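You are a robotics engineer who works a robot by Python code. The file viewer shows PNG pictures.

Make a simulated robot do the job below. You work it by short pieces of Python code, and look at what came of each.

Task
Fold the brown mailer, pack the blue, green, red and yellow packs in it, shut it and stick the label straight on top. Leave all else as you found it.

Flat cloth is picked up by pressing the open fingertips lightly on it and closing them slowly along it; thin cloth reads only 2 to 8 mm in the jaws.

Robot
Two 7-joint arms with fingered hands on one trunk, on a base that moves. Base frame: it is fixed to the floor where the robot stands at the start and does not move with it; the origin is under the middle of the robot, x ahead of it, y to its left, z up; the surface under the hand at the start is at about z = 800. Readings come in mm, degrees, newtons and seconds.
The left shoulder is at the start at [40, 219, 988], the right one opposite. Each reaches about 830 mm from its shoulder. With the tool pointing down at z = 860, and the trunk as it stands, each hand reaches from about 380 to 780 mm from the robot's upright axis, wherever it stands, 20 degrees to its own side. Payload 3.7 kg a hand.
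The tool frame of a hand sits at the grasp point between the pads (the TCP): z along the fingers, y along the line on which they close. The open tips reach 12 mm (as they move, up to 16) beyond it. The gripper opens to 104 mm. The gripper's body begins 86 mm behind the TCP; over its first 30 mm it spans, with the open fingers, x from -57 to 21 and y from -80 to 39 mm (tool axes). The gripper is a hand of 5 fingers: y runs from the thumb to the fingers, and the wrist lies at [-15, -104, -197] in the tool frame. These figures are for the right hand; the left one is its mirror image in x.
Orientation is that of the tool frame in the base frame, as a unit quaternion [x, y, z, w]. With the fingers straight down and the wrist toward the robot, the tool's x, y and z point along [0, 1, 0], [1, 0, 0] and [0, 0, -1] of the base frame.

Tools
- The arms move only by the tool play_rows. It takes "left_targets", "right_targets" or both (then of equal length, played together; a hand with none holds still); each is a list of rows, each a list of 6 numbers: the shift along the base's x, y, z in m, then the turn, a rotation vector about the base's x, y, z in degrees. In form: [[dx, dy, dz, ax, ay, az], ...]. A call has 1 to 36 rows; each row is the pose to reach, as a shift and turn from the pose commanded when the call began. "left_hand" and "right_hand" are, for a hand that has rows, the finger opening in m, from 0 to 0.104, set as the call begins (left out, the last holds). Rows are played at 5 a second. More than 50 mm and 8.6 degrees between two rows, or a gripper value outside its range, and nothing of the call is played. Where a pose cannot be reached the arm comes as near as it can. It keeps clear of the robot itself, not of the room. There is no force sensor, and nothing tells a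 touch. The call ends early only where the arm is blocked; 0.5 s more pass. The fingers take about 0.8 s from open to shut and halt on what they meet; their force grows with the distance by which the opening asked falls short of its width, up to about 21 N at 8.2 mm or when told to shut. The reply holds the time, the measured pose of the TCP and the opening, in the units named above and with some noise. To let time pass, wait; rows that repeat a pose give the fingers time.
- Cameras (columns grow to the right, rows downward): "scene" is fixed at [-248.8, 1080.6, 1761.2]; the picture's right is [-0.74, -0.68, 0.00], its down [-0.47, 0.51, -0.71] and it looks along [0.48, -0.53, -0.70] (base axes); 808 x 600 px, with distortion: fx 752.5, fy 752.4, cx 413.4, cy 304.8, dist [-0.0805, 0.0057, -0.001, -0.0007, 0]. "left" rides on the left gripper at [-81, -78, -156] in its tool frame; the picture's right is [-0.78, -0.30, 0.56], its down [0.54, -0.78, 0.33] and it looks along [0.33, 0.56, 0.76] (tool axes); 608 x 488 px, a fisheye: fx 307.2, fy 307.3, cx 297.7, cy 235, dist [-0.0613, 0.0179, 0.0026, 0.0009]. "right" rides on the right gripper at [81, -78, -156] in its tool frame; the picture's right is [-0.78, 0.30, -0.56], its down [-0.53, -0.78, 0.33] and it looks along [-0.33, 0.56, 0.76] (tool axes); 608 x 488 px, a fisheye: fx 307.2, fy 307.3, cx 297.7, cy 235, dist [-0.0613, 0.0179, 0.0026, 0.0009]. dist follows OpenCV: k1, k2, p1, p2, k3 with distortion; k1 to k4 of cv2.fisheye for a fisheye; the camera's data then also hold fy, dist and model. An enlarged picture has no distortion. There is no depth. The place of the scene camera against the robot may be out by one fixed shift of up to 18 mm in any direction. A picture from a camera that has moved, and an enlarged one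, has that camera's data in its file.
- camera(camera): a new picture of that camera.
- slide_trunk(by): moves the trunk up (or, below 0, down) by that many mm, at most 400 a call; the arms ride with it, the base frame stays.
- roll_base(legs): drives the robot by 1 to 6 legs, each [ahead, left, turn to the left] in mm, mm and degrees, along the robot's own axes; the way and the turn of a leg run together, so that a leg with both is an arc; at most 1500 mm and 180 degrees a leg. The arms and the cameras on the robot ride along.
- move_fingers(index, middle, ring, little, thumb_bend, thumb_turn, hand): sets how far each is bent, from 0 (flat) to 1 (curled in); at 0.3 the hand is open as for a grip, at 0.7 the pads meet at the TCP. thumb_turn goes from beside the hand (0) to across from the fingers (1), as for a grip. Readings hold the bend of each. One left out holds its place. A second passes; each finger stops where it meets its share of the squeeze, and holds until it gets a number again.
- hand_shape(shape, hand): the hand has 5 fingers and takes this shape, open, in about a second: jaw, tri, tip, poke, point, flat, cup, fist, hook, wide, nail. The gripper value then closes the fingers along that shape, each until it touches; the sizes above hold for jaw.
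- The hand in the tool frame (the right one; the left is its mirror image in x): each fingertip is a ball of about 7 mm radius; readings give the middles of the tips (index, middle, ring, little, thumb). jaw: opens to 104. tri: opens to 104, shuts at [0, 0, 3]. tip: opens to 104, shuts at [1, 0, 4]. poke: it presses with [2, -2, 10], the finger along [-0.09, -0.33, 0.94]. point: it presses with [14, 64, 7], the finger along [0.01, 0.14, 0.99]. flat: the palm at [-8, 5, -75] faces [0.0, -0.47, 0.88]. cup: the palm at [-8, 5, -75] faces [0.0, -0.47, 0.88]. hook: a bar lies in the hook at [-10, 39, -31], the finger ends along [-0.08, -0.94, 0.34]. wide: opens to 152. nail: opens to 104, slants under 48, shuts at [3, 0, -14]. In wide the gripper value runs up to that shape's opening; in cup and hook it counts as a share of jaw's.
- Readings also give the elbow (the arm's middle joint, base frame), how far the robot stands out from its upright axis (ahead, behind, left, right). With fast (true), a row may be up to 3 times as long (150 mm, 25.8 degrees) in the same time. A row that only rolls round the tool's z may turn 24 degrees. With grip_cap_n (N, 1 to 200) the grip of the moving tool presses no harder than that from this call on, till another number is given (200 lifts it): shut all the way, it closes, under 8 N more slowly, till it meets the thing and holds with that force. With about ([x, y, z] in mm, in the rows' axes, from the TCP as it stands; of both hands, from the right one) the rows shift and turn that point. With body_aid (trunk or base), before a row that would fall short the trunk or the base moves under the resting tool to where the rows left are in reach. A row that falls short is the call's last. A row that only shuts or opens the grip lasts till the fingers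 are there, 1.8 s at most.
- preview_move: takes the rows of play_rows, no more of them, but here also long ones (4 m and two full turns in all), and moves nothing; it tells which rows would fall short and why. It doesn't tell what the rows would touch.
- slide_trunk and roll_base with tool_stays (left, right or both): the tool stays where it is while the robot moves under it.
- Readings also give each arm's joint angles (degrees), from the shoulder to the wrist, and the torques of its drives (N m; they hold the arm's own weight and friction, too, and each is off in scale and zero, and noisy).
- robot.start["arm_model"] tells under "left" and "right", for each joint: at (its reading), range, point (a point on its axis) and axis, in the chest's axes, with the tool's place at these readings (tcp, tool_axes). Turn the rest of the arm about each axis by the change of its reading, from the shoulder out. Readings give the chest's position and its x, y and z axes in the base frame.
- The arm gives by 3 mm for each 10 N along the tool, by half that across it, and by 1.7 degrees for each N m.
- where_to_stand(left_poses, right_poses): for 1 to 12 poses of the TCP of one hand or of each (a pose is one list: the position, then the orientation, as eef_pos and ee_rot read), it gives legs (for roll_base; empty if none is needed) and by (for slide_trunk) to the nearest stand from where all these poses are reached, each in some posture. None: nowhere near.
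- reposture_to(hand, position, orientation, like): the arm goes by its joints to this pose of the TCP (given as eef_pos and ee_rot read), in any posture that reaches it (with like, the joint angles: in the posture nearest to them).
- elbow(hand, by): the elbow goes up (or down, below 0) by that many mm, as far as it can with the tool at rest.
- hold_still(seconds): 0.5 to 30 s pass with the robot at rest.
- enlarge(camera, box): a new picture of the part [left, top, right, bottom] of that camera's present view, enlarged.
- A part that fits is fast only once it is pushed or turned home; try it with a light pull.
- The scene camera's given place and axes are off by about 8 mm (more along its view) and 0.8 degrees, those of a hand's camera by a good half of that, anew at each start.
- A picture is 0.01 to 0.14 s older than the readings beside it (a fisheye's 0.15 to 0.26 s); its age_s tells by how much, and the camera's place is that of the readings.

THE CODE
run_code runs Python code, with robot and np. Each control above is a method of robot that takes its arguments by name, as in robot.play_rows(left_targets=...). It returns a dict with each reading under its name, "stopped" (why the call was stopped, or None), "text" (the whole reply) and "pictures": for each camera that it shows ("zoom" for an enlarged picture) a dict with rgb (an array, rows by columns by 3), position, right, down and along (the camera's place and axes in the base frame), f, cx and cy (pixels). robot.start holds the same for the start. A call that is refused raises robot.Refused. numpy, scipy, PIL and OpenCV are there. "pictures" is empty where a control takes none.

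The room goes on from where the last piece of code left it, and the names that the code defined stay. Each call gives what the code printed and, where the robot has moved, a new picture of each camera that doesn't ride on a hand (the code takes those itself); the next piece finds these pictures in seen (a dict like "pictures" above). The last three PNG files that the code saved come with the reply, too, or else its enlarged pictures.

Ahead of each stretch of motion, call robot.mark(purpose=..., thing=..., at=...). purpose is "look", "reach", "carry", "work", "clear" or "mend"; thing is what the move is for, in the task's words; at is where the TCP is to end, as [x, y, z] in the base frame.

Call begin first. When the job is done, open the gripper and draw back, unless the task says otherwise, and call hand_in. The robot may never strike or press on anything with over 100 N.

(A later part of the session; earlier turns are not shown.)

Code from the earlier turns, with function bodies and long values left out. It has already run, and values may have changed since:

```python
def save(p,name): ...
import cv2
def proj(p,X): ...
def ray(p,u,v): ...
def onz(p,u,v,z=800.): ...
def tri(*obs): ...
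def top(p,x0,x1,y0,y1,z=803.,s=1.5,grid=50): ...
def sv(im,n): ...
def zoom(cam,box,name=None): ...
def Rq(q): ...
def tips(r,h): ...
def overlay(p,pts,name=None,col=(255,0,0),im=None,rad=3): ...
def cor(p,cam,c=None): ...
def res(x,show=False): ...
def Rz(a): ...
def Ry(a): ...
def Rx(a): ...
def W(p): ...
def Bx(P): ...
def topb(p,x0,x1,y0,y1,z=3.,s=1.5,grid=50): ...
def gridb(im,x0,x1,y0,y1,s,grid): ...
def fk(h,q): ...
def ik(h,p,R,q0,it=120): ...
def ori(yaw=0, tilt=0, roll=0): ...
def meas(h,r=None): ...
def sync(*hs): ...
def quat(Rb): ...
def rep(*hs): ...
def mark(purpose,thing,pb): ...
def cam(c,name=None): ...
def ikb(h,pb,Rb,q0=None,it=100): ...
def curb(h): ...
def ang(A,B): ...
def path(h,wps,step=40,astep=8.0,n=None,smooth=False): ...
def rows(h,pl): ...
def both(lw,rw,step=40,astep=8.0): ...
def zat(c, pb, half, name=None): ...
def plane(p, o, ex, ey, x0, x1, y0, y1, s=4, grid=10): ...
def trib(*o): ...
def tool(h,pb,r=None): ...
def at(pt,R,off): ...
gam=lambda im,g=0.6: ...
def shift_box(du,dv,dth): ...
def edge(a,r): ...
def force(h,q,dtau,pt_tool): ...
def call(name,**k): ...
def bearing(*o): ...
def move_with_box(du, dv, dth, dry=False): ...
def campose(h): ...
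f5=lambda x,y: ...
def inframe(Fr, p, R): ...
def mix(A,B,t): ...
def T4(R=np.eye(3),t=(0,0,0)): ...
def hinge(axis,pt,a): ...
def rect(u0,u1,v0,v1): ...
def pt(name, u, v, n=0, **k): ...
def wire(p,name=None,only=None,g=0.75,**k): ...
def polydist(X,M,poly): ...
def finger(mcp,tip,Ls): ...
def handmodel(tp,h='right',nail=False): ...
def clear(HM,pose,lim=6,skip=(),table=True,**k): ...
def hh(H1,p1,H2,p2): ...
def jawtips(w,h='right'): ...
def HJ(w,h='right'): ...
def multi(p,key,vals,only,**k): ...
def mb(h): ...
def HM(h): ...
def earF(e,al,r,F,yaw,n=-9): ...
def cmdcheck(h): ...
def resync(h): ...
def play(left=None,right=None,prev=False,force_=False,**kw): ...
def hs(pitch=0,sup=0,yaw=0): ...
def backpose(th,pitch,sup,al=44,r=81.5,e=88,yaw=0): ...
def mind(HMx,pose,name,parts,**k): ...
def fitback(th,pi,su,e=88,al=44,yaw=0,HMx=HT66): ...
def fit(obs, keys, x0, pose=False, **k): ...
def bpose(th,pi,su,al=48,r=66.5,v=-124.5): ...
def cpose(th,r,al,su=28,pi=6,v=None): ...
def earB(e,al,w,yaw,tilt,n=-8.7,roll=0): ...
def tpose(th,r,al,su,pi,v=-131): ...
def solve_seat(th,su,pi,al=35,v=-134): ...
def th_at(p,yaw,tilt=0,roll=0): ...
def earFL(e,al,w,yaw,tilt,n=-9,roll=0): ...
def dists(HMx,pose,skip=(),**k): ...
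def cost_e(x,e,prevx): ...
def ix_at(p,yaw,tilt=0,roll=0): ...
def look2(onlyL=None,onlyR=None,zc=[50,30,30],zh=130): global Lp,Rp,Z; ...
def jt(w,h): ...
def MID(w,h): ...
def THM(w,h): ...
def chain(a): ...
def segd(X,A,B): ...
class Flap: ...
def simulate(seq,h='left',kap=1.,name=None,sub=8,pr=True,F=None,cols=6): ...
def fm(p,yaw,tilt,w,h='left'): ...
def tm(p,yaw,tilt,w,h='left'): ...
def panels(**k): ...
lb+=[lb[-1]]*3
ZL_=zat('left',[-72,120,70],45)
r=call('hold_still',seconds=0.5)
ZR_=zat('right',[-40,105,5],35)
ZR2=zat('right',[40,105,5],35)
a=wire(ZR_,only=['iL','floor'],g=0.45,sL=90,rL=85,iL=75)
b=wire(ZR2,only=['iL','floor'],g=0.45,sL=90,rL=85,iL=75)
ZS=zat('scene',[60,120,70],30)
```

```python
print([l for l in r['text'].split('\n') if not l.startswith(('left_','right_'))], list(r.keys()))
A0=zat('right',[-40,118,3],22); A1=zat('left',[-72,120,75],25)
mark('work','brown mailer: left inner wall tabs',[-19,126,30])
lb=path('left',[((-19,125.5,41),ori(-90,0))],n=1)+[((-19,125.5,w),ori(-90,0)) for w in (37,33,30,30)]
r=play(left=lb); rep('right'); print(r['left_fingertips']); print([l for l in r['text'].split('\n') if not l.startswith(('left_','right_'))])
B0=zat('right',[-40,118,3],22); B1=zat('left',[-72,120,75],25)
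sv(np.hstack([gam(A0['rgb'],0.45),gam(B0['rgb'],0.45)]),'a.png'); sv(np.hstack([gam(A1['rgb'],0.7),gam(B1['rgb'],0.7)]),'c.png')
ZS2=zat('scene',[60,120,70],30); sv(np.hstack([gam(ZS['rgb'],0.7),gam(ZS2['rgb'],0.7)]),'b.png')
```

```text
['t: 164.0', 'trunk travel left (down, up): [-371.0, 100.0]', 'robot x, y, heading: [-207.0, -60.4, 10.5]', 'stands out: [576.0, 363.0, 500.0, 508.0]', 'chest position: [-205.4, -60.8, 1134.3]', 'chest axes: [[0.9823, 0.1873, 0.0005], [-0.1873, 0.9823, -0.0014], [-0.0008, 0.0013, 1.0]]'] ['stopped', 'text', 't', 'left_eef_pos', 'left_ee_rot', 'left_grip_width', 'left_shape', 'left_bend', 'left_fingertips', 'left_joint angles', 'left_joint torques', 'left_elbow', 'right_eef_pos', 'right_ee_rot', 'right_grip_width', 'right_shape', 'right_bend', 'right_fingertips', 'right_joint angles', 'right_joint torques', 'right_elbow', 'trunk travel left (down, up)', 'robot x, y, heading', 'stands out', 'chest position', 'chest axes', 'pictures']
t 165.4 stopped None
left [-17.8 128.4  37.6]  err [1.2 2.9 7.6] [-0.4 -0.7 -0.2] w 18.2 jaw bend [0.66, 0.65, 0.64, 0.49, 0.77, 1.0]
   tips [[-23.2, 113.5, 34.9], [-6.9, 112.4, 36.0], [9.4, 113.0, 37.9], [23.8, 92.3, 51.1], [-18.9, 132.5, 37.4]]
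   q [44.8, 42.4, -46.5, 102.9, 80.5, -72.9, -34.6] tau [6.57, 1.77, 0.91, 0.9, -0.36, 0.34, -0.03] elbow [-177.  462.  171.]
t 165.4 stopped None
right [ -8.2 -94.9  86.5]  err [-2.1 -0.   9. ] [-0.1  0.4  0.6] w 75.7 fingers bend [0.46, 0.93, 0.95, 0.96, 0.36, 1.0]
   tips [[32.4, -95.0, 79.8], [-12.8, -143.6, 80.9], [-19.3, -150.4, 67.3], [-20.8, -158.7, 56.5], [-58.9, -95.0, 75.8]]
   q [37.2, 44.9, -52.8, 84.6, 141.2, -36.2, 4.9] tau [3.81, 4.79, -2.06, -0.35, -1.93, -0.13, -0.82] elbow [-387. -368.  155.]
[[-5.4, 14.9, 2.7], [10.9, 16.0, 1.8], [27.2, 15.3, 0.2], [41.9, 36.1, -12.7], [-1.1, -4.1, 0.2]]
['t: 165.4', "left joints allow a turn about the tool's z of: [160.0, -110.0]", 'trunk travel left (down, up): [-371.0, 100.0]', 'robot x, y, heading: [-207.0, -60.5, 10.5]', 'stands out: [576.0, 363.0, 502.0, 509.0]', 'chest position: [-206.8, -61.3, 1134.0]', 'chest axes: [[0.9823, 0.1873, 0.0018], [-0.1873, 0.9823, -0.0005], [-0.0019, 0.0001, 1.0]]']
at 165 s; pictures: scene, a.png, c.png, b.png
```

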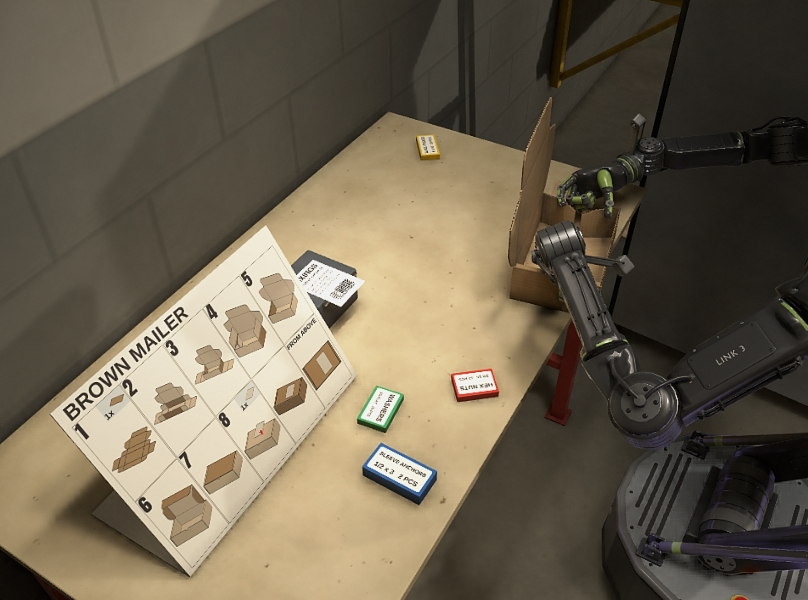

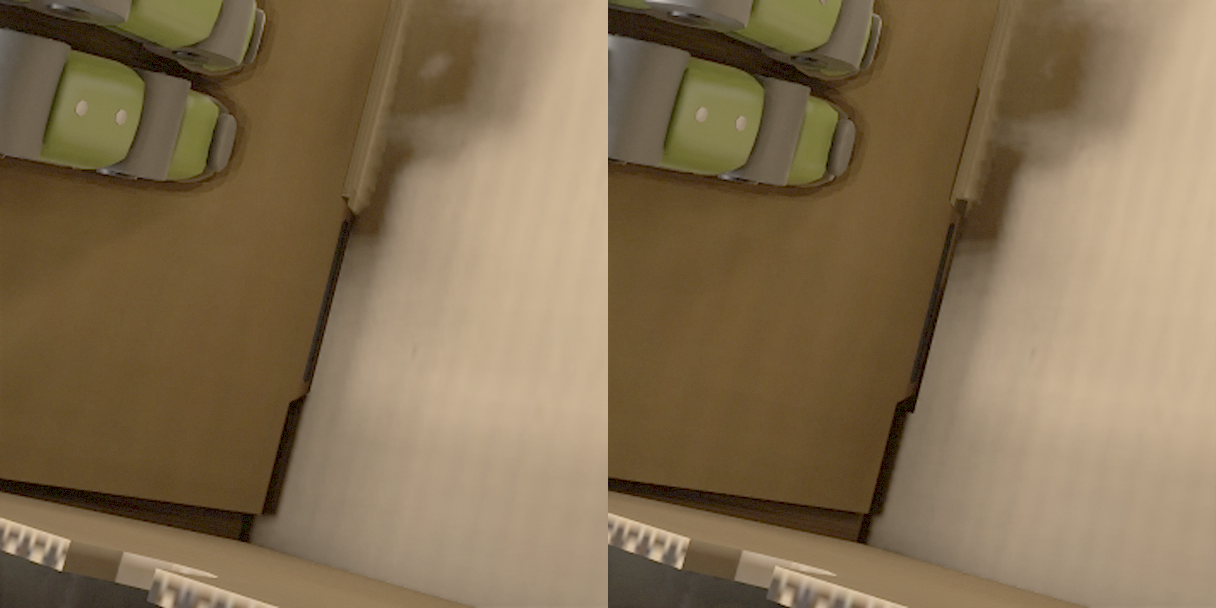

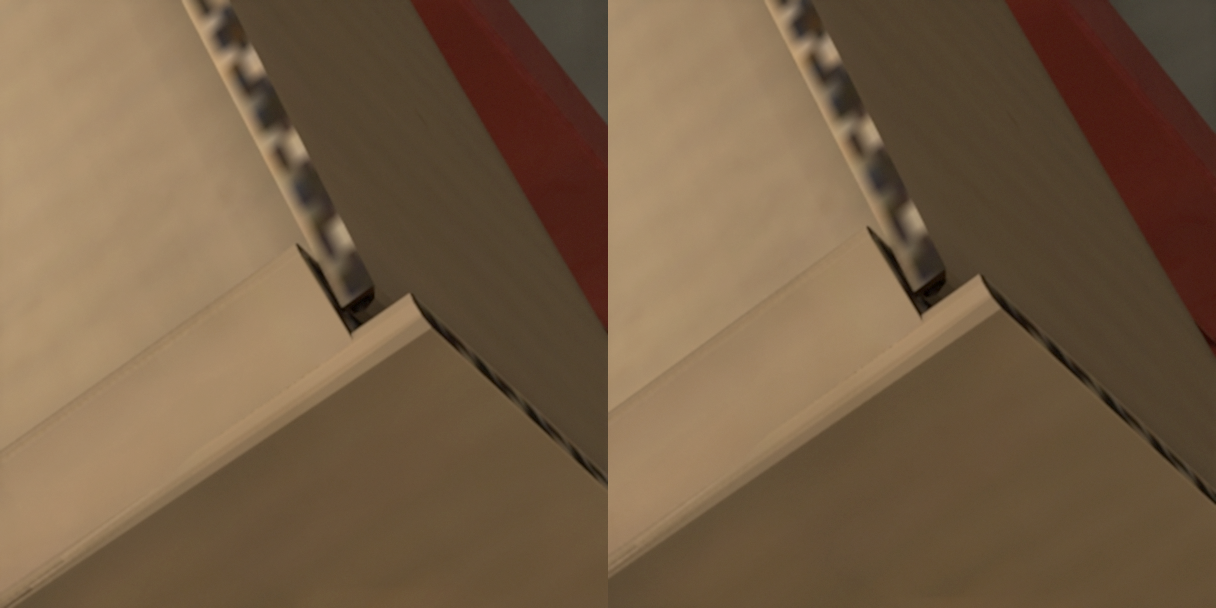

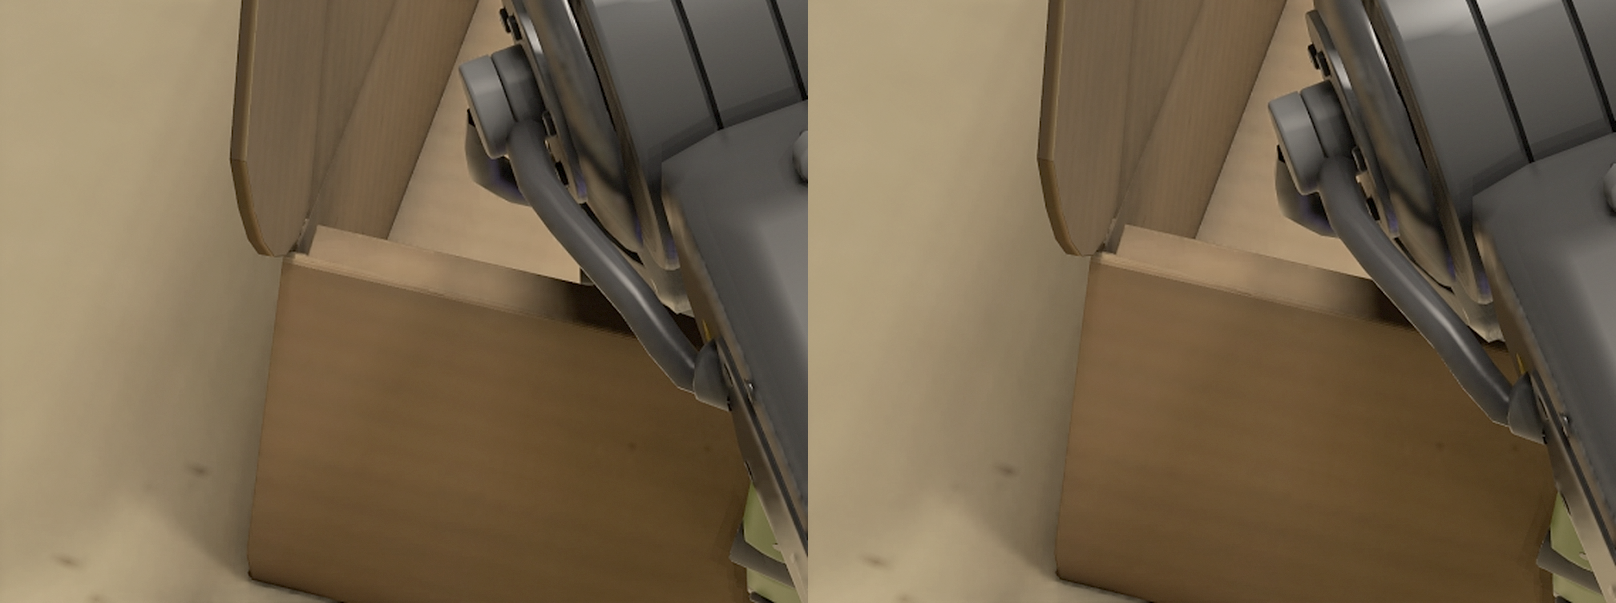

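```python
def avgz(c,pb,half,n=6):
    ps=[zat(c,pb,half) for _ in range(n)]; p=dict(ps[0]); p['rgb']=np.mean([q['rgb'].astype(float) for q in ps],0); return p
def st(im,lo=1,hi=99,g=0.6):
    im=im.astype(float); a,b=np.percentile(im,[lo,hi]); return (np.clip((im-a)/(b-a),0,1)**g*255).astype(np.uint8)
P1=avgz('right',[-58,118,3],10); P2=avgz('right',[-26,118,3],10); P3=avgz('right',[26,118,3],10); P4=avgz('right',[58,118,3],10)
sv(np.vstack([np.hstack([st(P1['rgb']),st(P2['rgb'])]),np.hstack([st(P3['rgb']),st(P4['rgb'])])]),'a.png')
print(Bx(P1['position']),P1['f'])
```

```text
[ -66.59554306 -247.62284313  186.06852147] 2268.1
at 165 s; pictures: a.png
```

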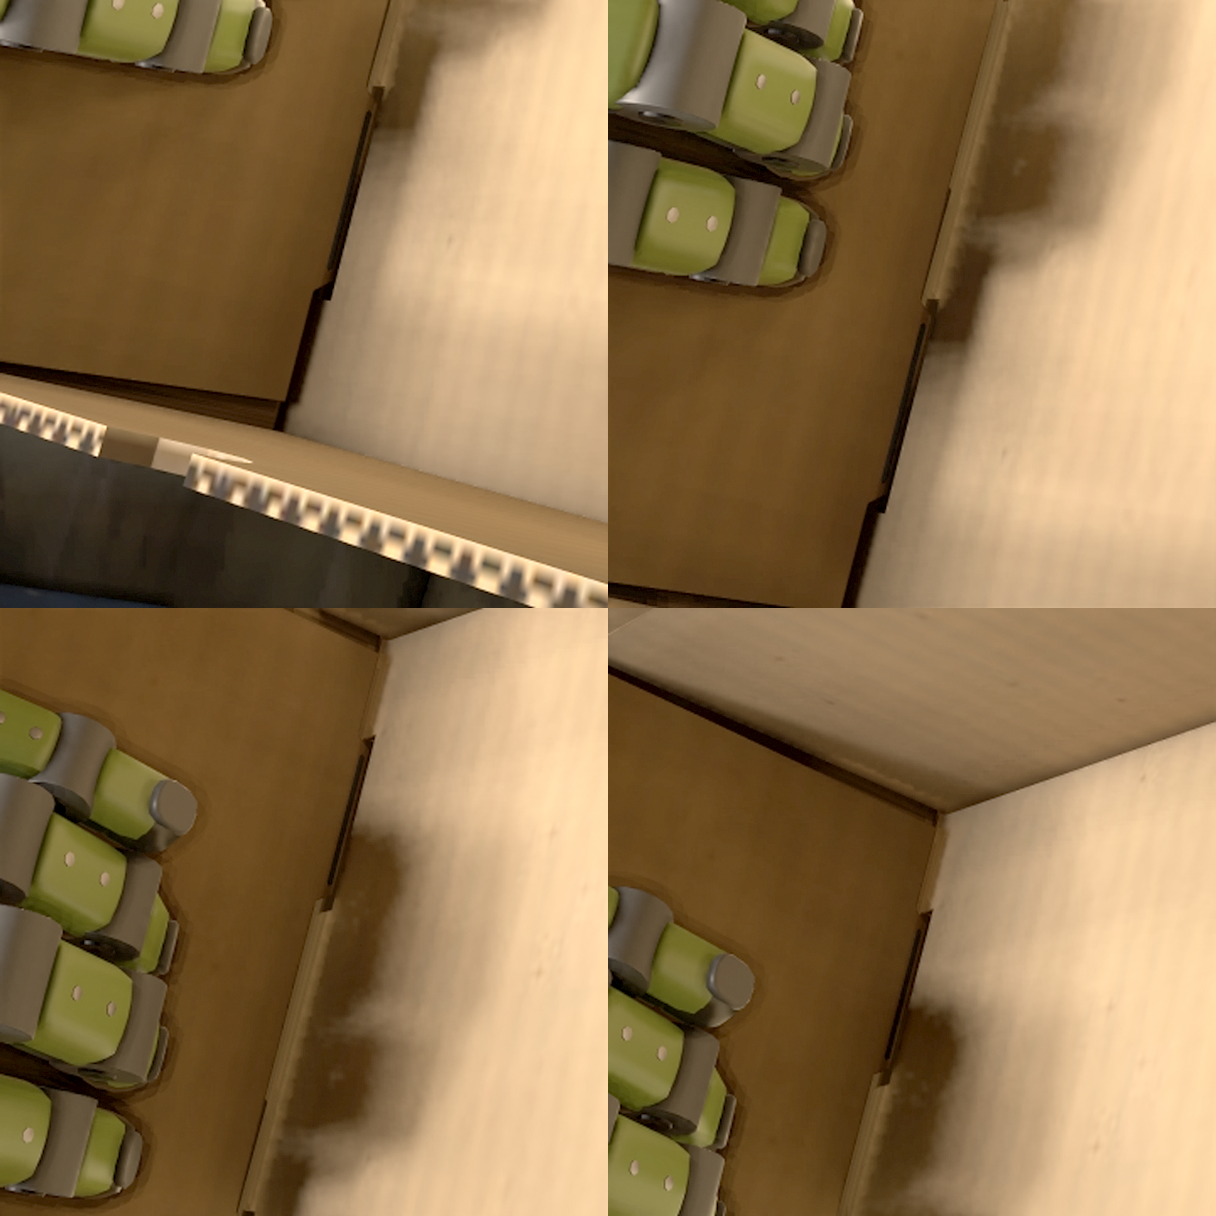

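```python
def crop(im,x,y,h=50,s=6): return cv2.resize(im[y-h:y+h,x-h:x+h].astype(np.float32),None,fx=s,fy=s,interpolation=cv2.INTER_CUBIC)
def st2(im): return (np.clip(im/110,0,1)**0.55*255).astype(np.uint8)
sv(np.vstack([np.hstack([st2(crop(P1['rgb'],322,285)),st2(crop(P1['rgb'],375,105)),st2(crop(P4['rgb'],318,315))]),np.hstack([st2(crop(A0['rgb'],300,388)),st2(crop(A0['rgb'],350,212)),st2(crop(P4['rgb'],278,465))])]),'a.png')
```

```text
at 165 s; pictures: a.png
```

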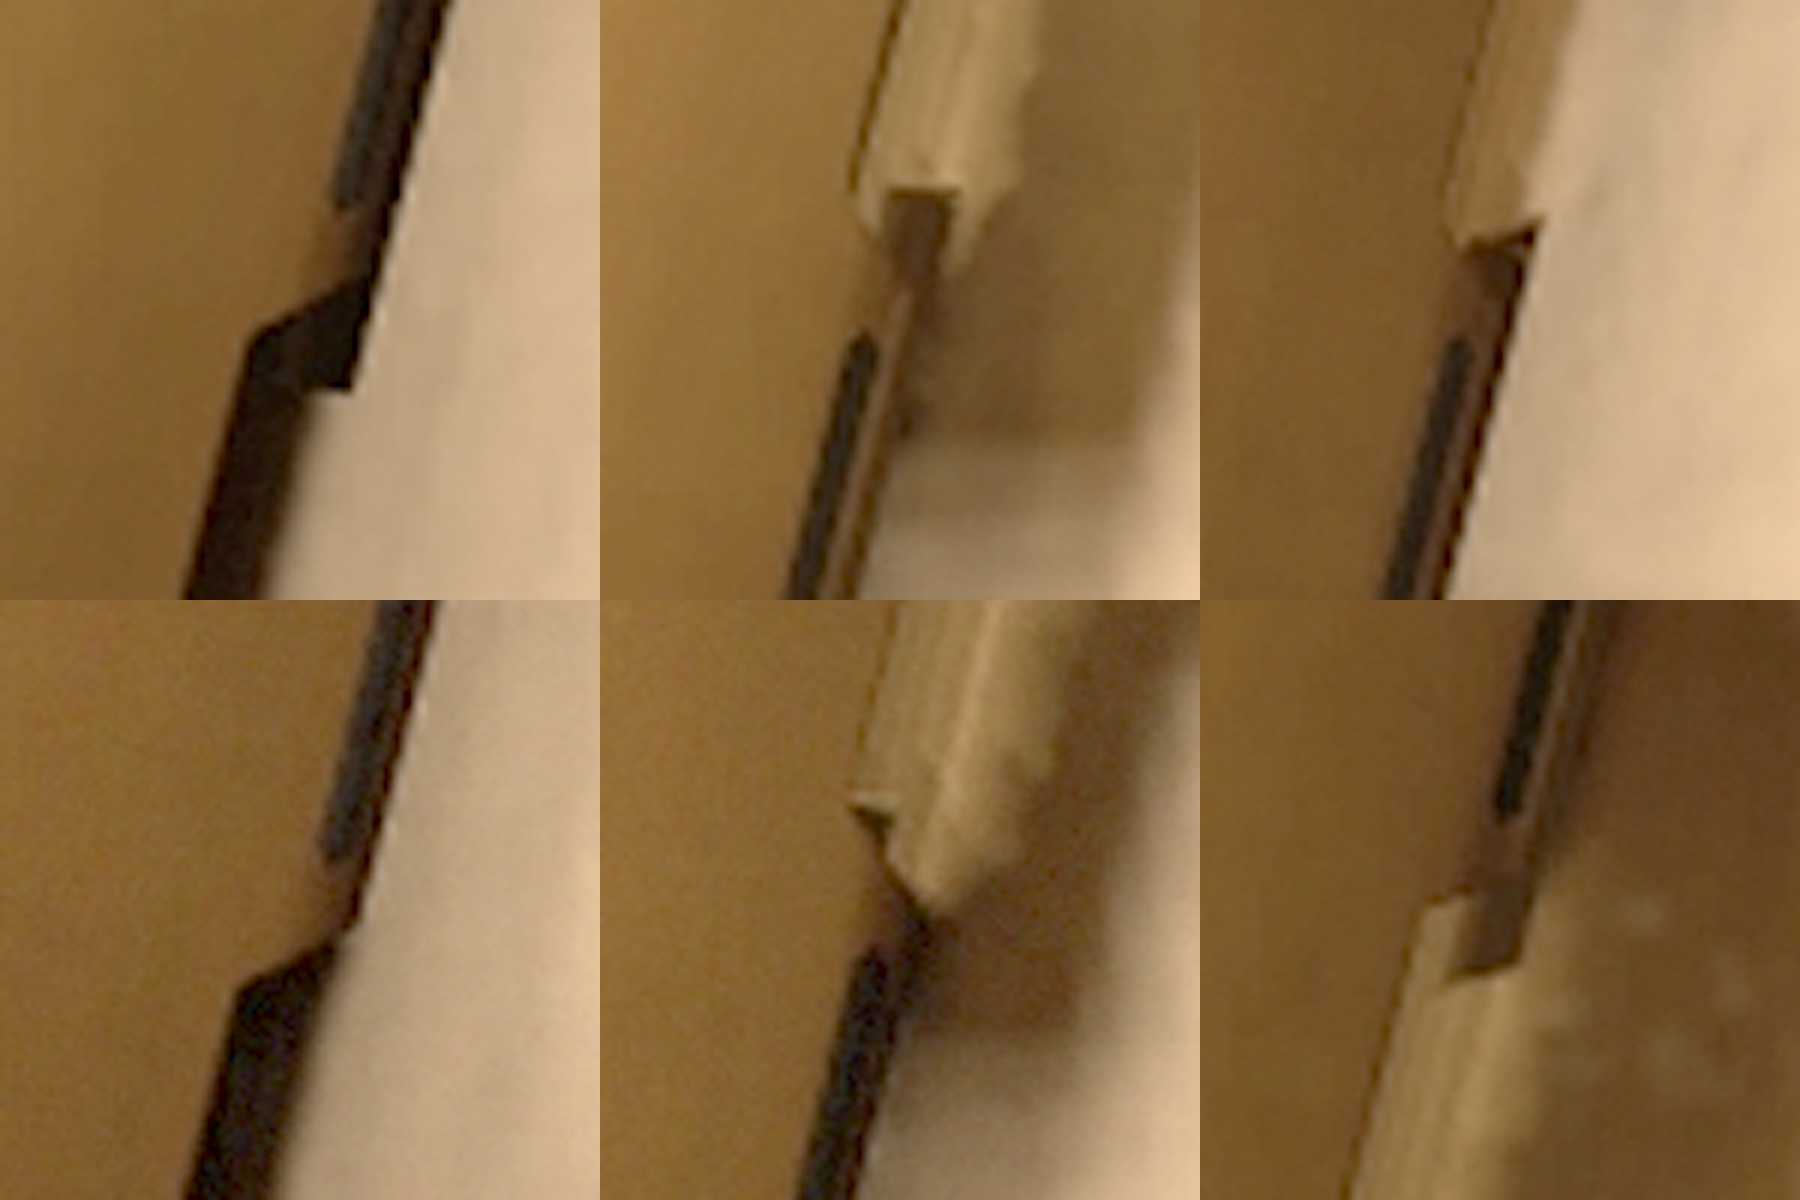

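```python
P1=avgz('right',[-72,120,78],20,3); P2=avgz('right',[72,120,78],20,3)
sv(np.hstack([st(crop(P1['rgb'],304,304,110,3),g=.7),st(crop(P2['rgb'],304,304,110,3),g=.7)]),'a.png')
P3=avgz('left',[-76,121,79],20,3); P4=avgz('scene',[76,121,79],12,3); print(P3['f'],P4['f'],Bx(P3['position']),Bx(P4['position']))
sv(np.hstack([st(P3['rgb'],g=.9)[:600],st(P4['rgb'],g=.9)[:600]]),'b.png')
```

```text
2268.1 11324.2 [-99.87812121 205.98406319 186.25787393] [ -86.87730691 1154.4985059   970.30694685]
at 165 s; pictures: a.png, b.png
```

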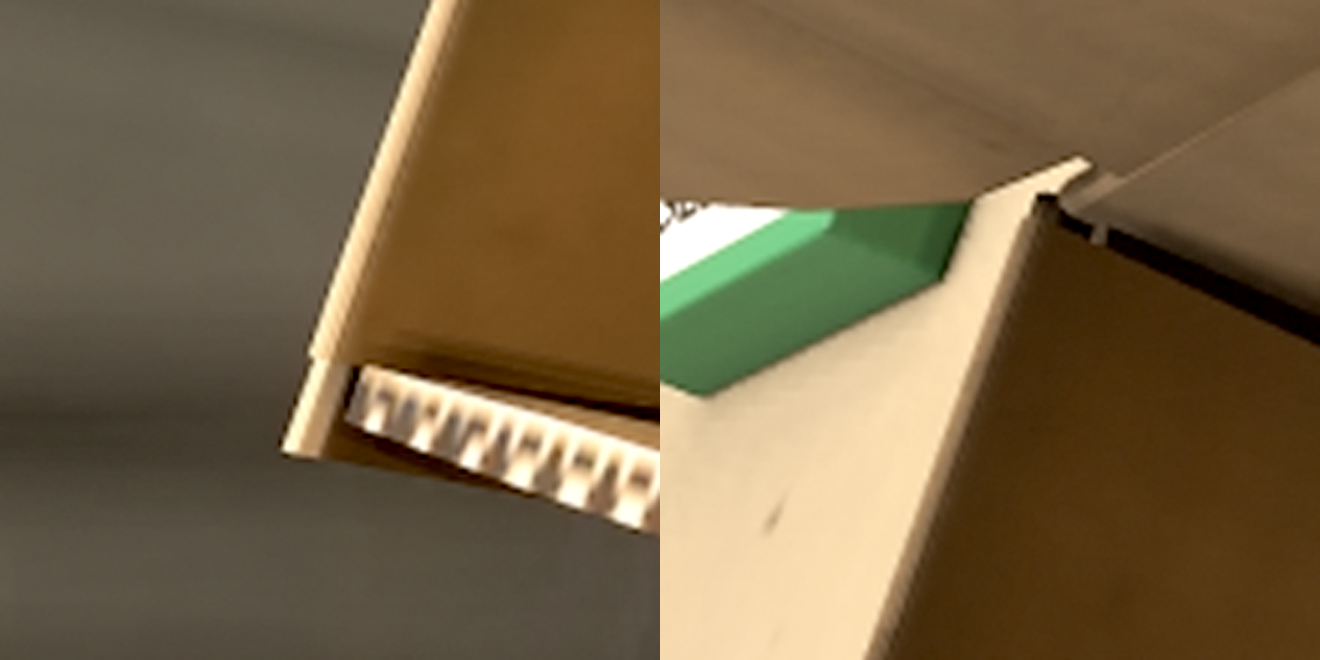

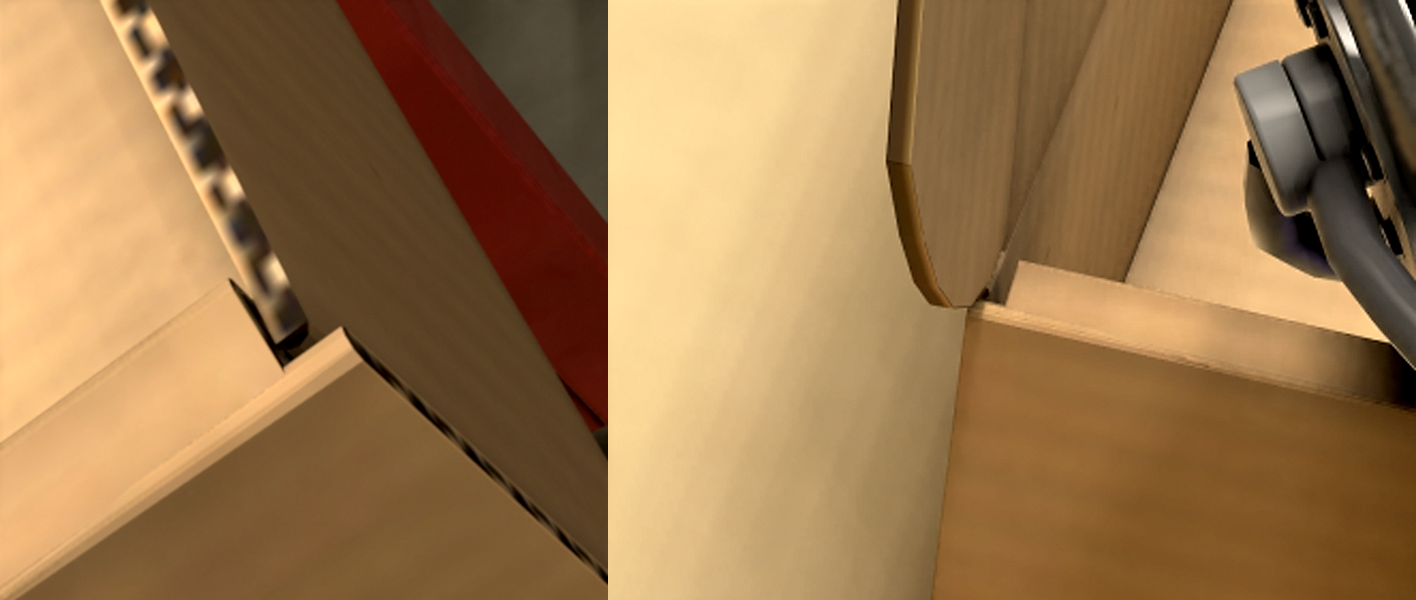

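```python
lb=[((-19,127,w),ori(-90,0)) for w in (26,22,19,19)]
mark('work','brown mailer: left inner wall tabs',[-19,127,19])
r=play(left=lb); print(r['left_fingertips'])
def tabs():
    P1=avgz('right',[-72,120,78],20,2); P2=avgz('right',[-42,118,3],20,2); P3=avgz('right',[42,118,3],20,2)
    sv(np.hstack([st(crop(P1['rgb'],304,304,100,3),g=.7),st2(crop(P2['rgb'],304,304,120,2.5)),st2(crop(P3['rgb'],304,304,120,2.5))]),'a.png')
tabs()
```

```text
t 166.4 stopped None
left [-16.4 128.3  30.9]  err [ 2.6  1.3 11.9] [-0.8 -1.  -0.2] w 18.3 jaw bend [0.66, 0.65, 0.64, 0.49, 0.79, 1.0]
   tips [[-21.8, 113.3, 28.3], [-5.5, 112.2, 29.5], [10.7, 112.9, 31.4], [25.1, 92.2, 44.8], [-17.0, 131.4, 31.1]]
   q [43.9, 42.4, -46.6, 102.5, 80.2, -71.9, -35.4] tau [3.11, 1.32, -1.84, -0.43, -0.8, -0.36, -0.1] elbow [-178.  463.  169.]
[[-5.4, 14.9, 2.7], [10.9, 16.0, 1.8], [27.2, 15.3, 0.2], [41.9, 36.1, -12.7], [-0.6, -3.1, -0.3]]
at 166 s; pictures: scene, a.png
```

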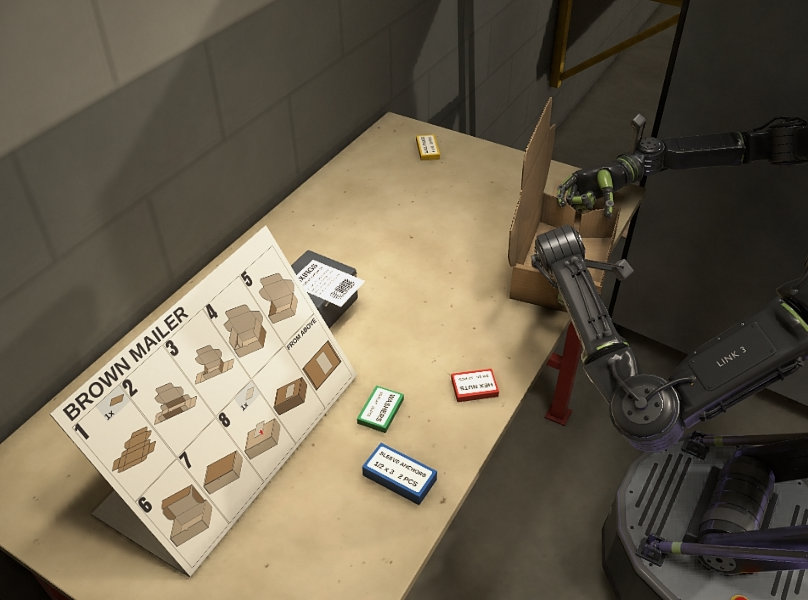

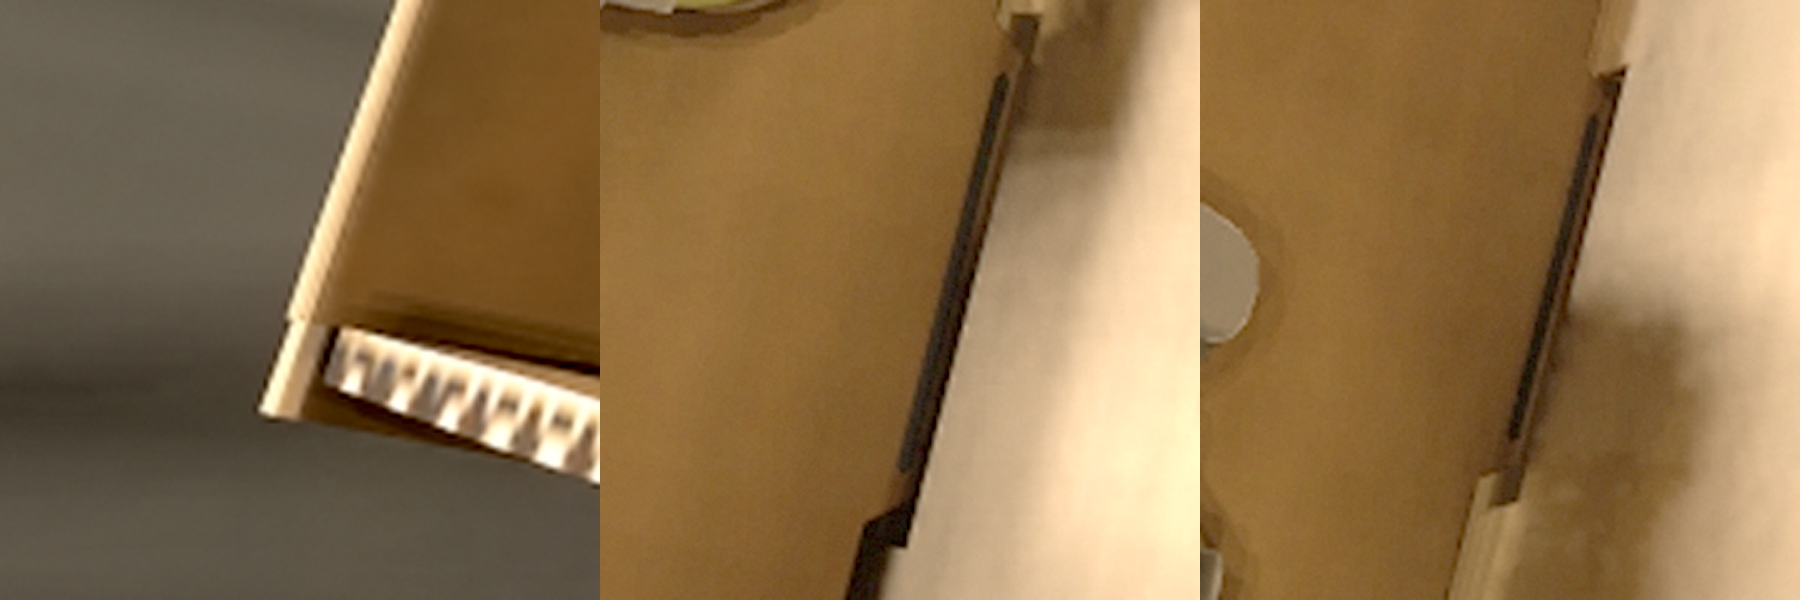

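```python
lb=[((-18,127,w),ori(-90,t)) for w,t in ((21,3),(18,6),(14,9),(11,10),(8,10),(8,10))]
mark('work','brown mailer: left inner wall tabs',[-18,127,8])
r=play(left=lb,grip_cap_n=12); print(r['left_fingertips']); rep('right')
tabs()
Lp=cor(cam('left'),'left'); ZL_=zat('left',[-20,122,70],110); sv(gam(ZL_['rgb'],0.6),'b.png')
```

```text
t 167.7 stopped None
left [-15.2 128.5  17.2]  err [2.8 1.5 9.2] [-0.4 -0.8 -0.1] w 18.3 jaw bend [0.64, 0.64, 0.63, 0.49, 0.77, 1.0]
   tips [[-21.8, 112.3, 16.6], [-4.8, 111.5, 18.2], [13.1, 112.1, 20.8], [27.2, 94.0, 36.1], [-15.8, 131.6, 16.9]]
   q [36.6, 44.4, -42.0, 100.5, 87.7, -64.0, -45.8] tau [6.29, 3.66, 1.27, 0.81, -0.71, -0.18, 0.08] elbow [-202.  477.  153.]
[[-6.5, 15.9, 3.4], [10.5, 16.9, 2.2], [28.4, 16.7, -0.2], [42.8, 37.1, -11.8], [-0.6, -3.1, -0.3]]
t 167.7 stopped None
right [ -8.3 -95.1  86.5]  err [-2.2 -0.2  9. ] [-0.   0.4  0.5] w 75.8 fingers bend [0.46, 0.93, 0.95, 0.96, 0.36, 1.0]
   tips [[30.9, -95.0, 79.7], [-12.9, -143.8, 80.9], [-19.4, -150.6, 67.3], [-20.9, -158.8, 56.4], [-58.9, -95.1, 75.7]]
   q [37.2, 44.9, -52.8, 84.6, 141.1, -36.2, 4.9] tau [3.37, 5.25, -1.7, -1.14, -1.93, -0.12, -0.92] elbow [-387. -368.  155.]
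at 168 s; pictures: scene, a.png, b.png
```

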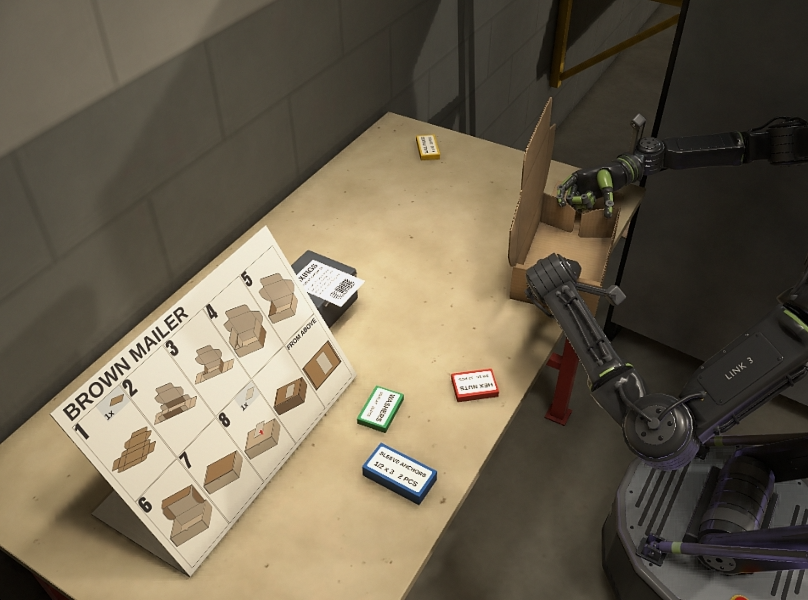

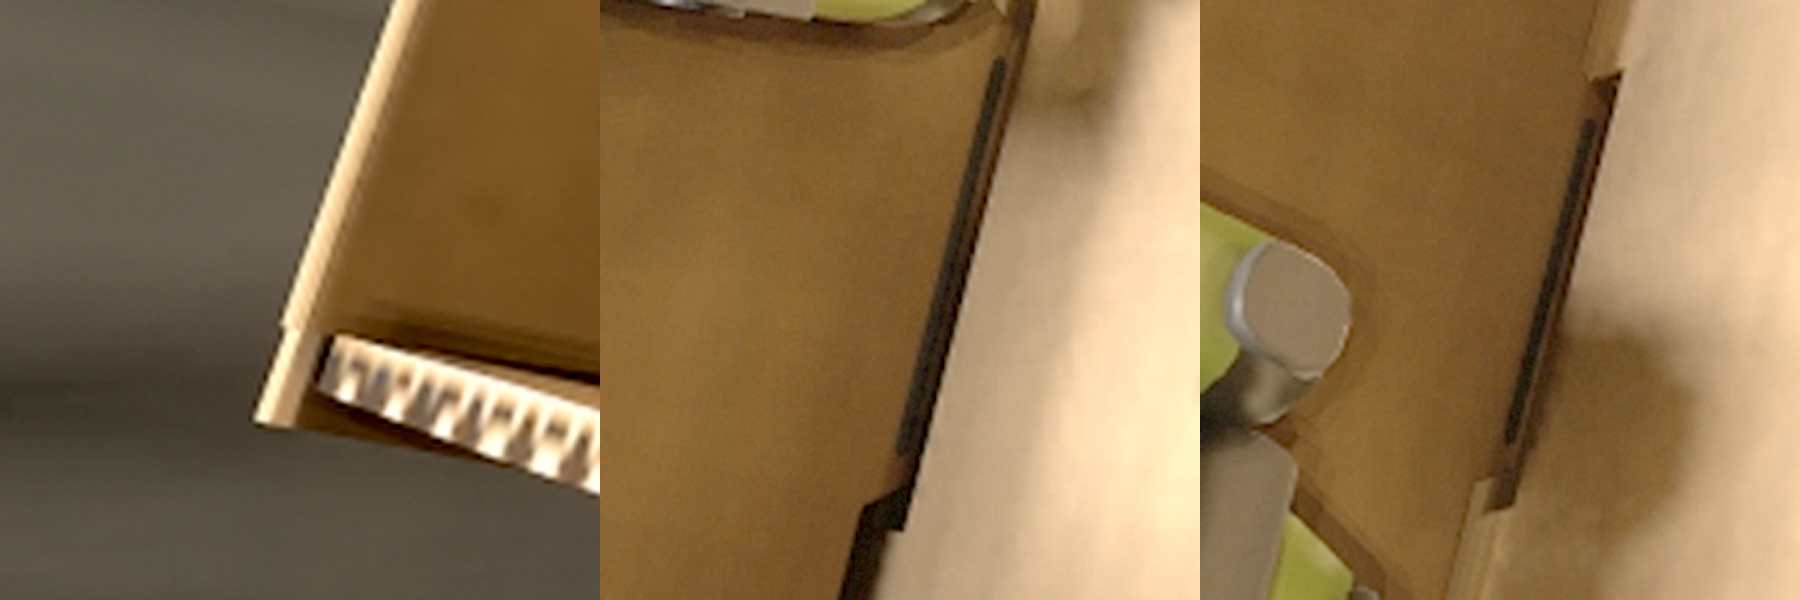

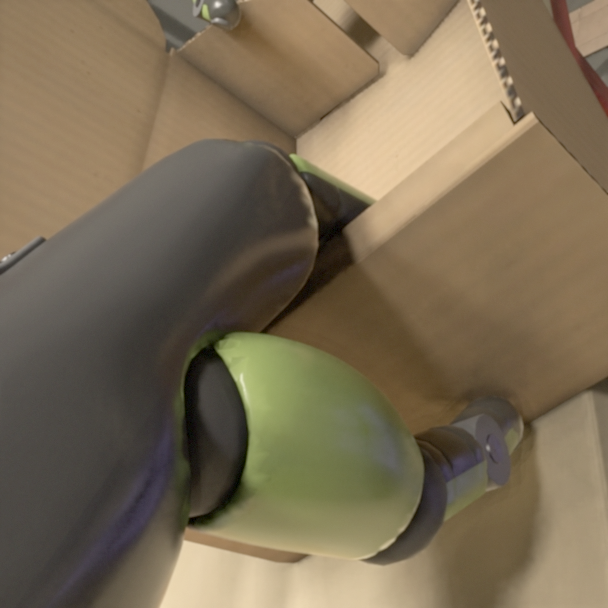

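```python
lb=[((-18,127,w),ori(-90,10)) for w in (4,1,-1,-1)]
r=play(left=lb); print(r['left_fingertips'])
tabs()
```

```text
t 168.6 stopped None
left [-15.6 127.1  11.2]  err [ 2.4  0.1 12.2] [-0.1 -1.5 -0.5] w 17.4 jaw bend [0.65, 0.64, 0.64, 0.48, 0.65, 1.0]
   tips [[-20.4, 112.0, 10.8], [-4.3, 110.8, 12.6], [12.1, 110.9, 15.0], [26.1, 92.3, 31.4], [-17.3, 131.7, 9.5]]
   q [36.1, 44.1, -42.3, 100.2, 86.9, -63.3, -46.6] tau [3.04, 5.19, -1.31, -1.09, -1.17, -1.03, 0.33] elbow [-205.  475.  149.]
[[-4.7, 14.9, 2.9], [11.5, 16.2, 1.8], [27.9, 16.3, -0.2], [42.5, 37.3, -12.7], [-1.8, -4.8, 0.8]]
at 169 s; pictures: scene, a.png
```

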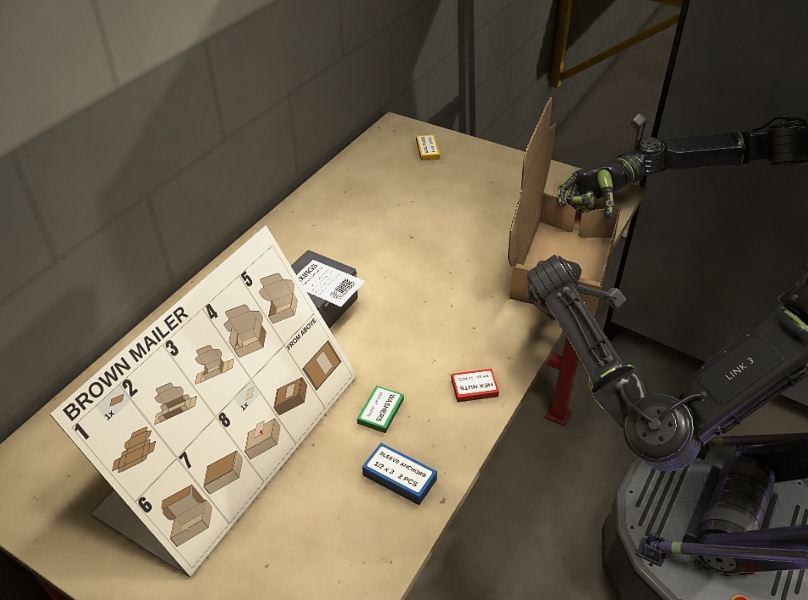

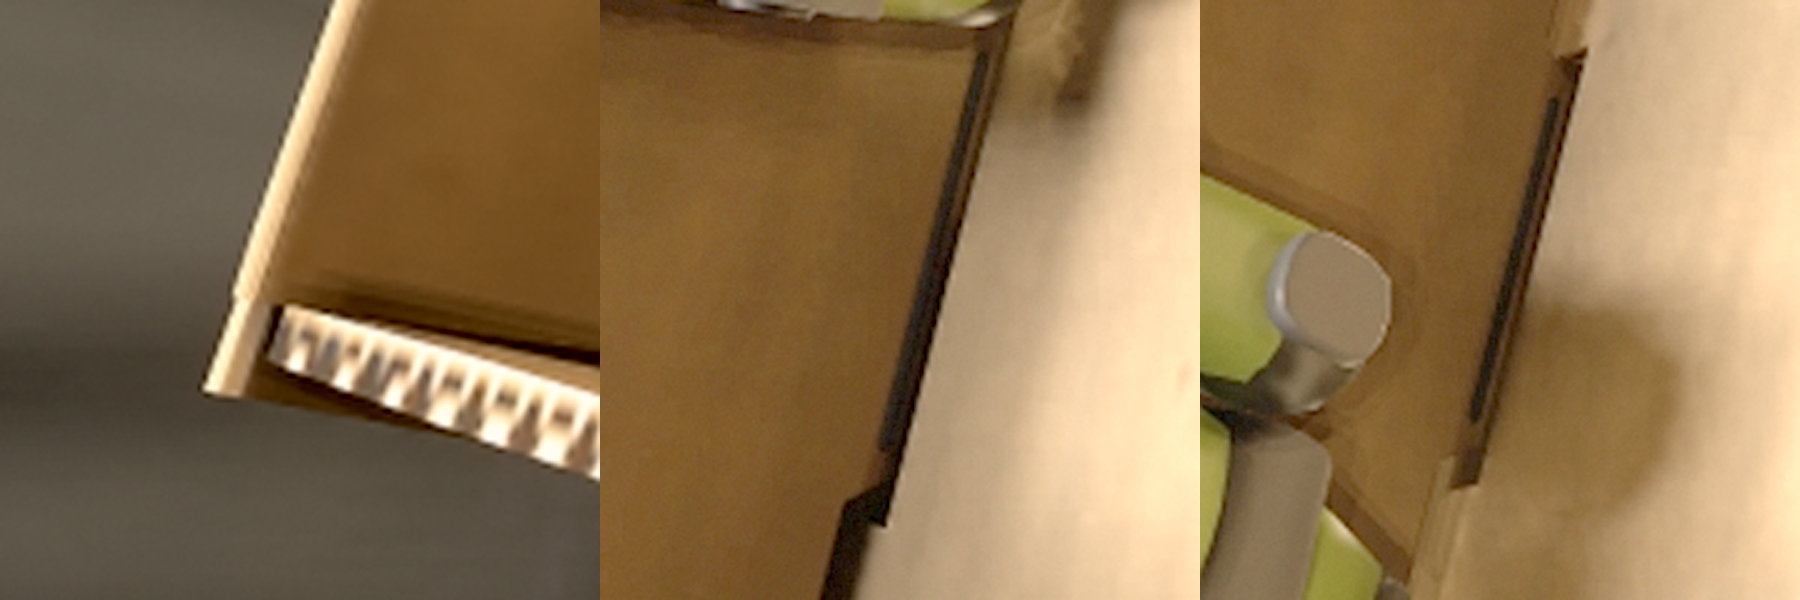

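```python
ZL_=zat('left',[-10,120,83],45); ZR_=zat('right',[0,115,80],45); ZS=zat('scene',[20,122,70],45)
sv(np.hstack([st(ZL_['rgb'],g=.6),st(ZR_['rgb'],g=.6)]),'b.png'); sv(st(ZS['rgb'],g=.7),'c.png')
ZL_=zat('left',[-76,121,79],20); sv(st(ZL_['rgb'],g=.9),'a.png')
```

```text
at 169 s; pictures: b.png, c.png, a.png
```

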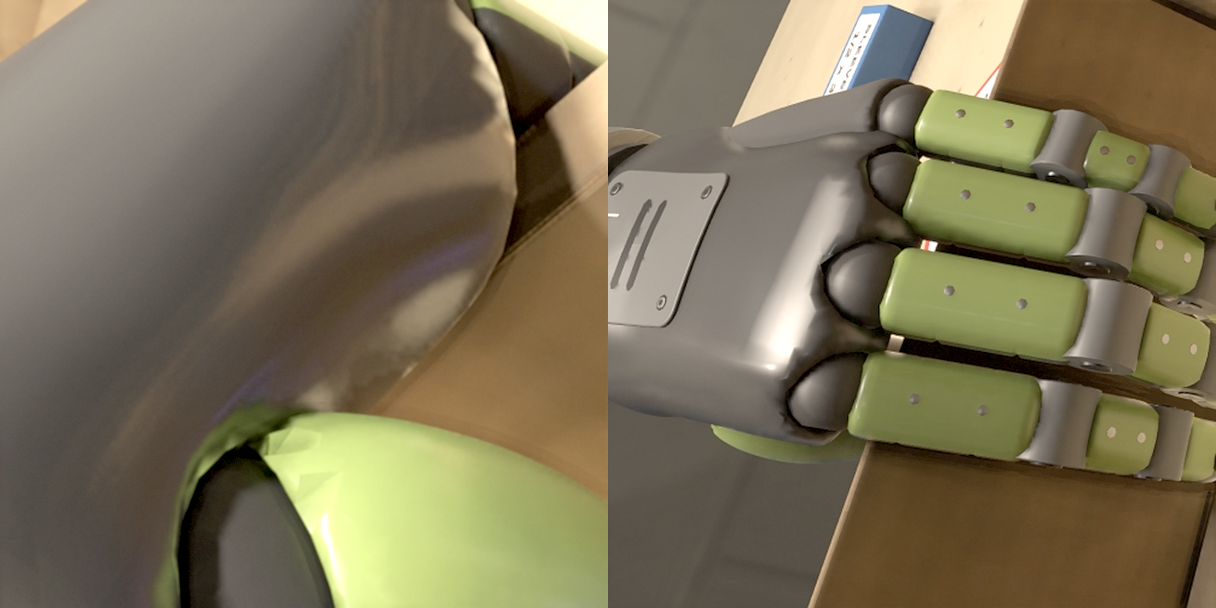

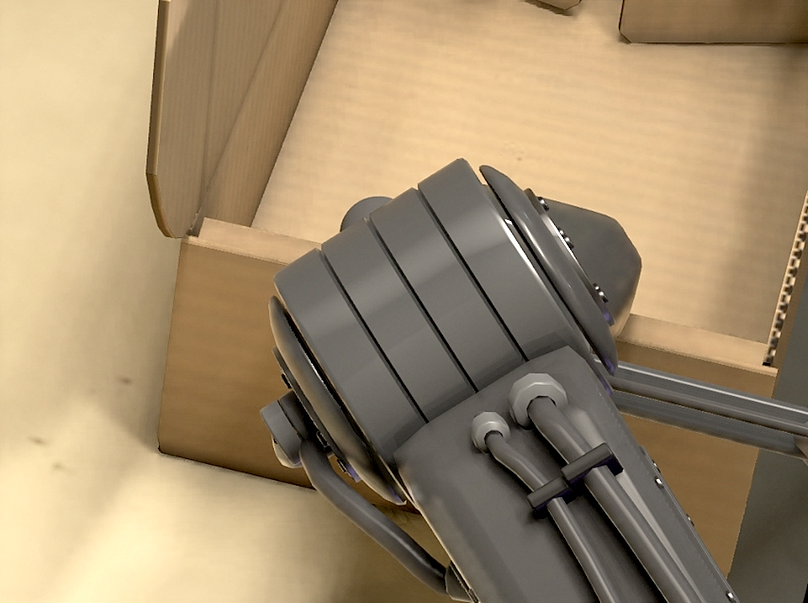

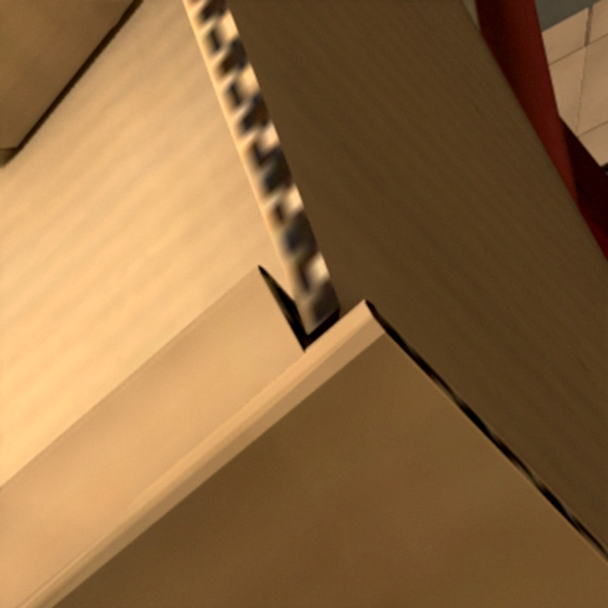

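```python
lb=[((-17,127,w),ori(-90,10)) for w in (6,11.5)]
r=play(left=lb)
r=call('move_fingers',hand='left',index=0.59,middle=0.59,ring=0.59); rep('left'); print(r['left_fingertips'])
tabs()
ZR_=zat('right',[0,118,30],60); sv(st(ZR_['rgb'],g=.5),'b.png')
```

```text
t 169.4 stopped None
left [-15.6 127.1  12.7]  err [1.4 0.1 1.2] [ 0.3 -0.9 -0.6] w 16.4 jaw bend [0.65, 0.64, 0.64, 0.49, 0.75, 1.0]
   tips [[-20.5, 111.9, 12.3], [-4.3, 110.7, 13.8], [12.0, 110.7, 16.1], [26.6, 92.4, 31.5], [-15.5, 131.5, 10.7]]
   q [36.7, 44.1, -42.4, 100.3, 87.0, -64.2, -45.8] tau [10.64, 5.35, 5.29, 2.41, 0.34, 0.27, 0.3] elbow [-201.  475.  150.]
t 170.3 stopped None
left [-15.9 128.7  13.2]  err [1.1 1.7 1.7] [ 0.6 -0.7 -0.7] w 12.0 fingers bend [0.59, 0.59, 0.59, 0.49, 0.75, 1.0]
   tips [[-21.8, 106.3, 14.3], [-5.7, 105.1, 15.9], [12.1, 107.2, 17.5], [26.3, 93.8, 31.7], [-15.7, 132.2, 11.1]]
   q [36.8, 44.2, -42.5, 100.4, 86.8, -64.5, -45.6] tau [11.06, 3.43, 4.56, 2.44, 0.6, 0.48, 0.41] elbow [-201.  476.  156.]
[[-5.6, 22.4, 2.5], [10.6, 23.6, 1.3], [28.3, 21.5, -0.4], [42.9, 36.8, -12.1], [0.1, -3.8, 1.5]]
at 170 s; pictures: scene, a.png, b.png
```

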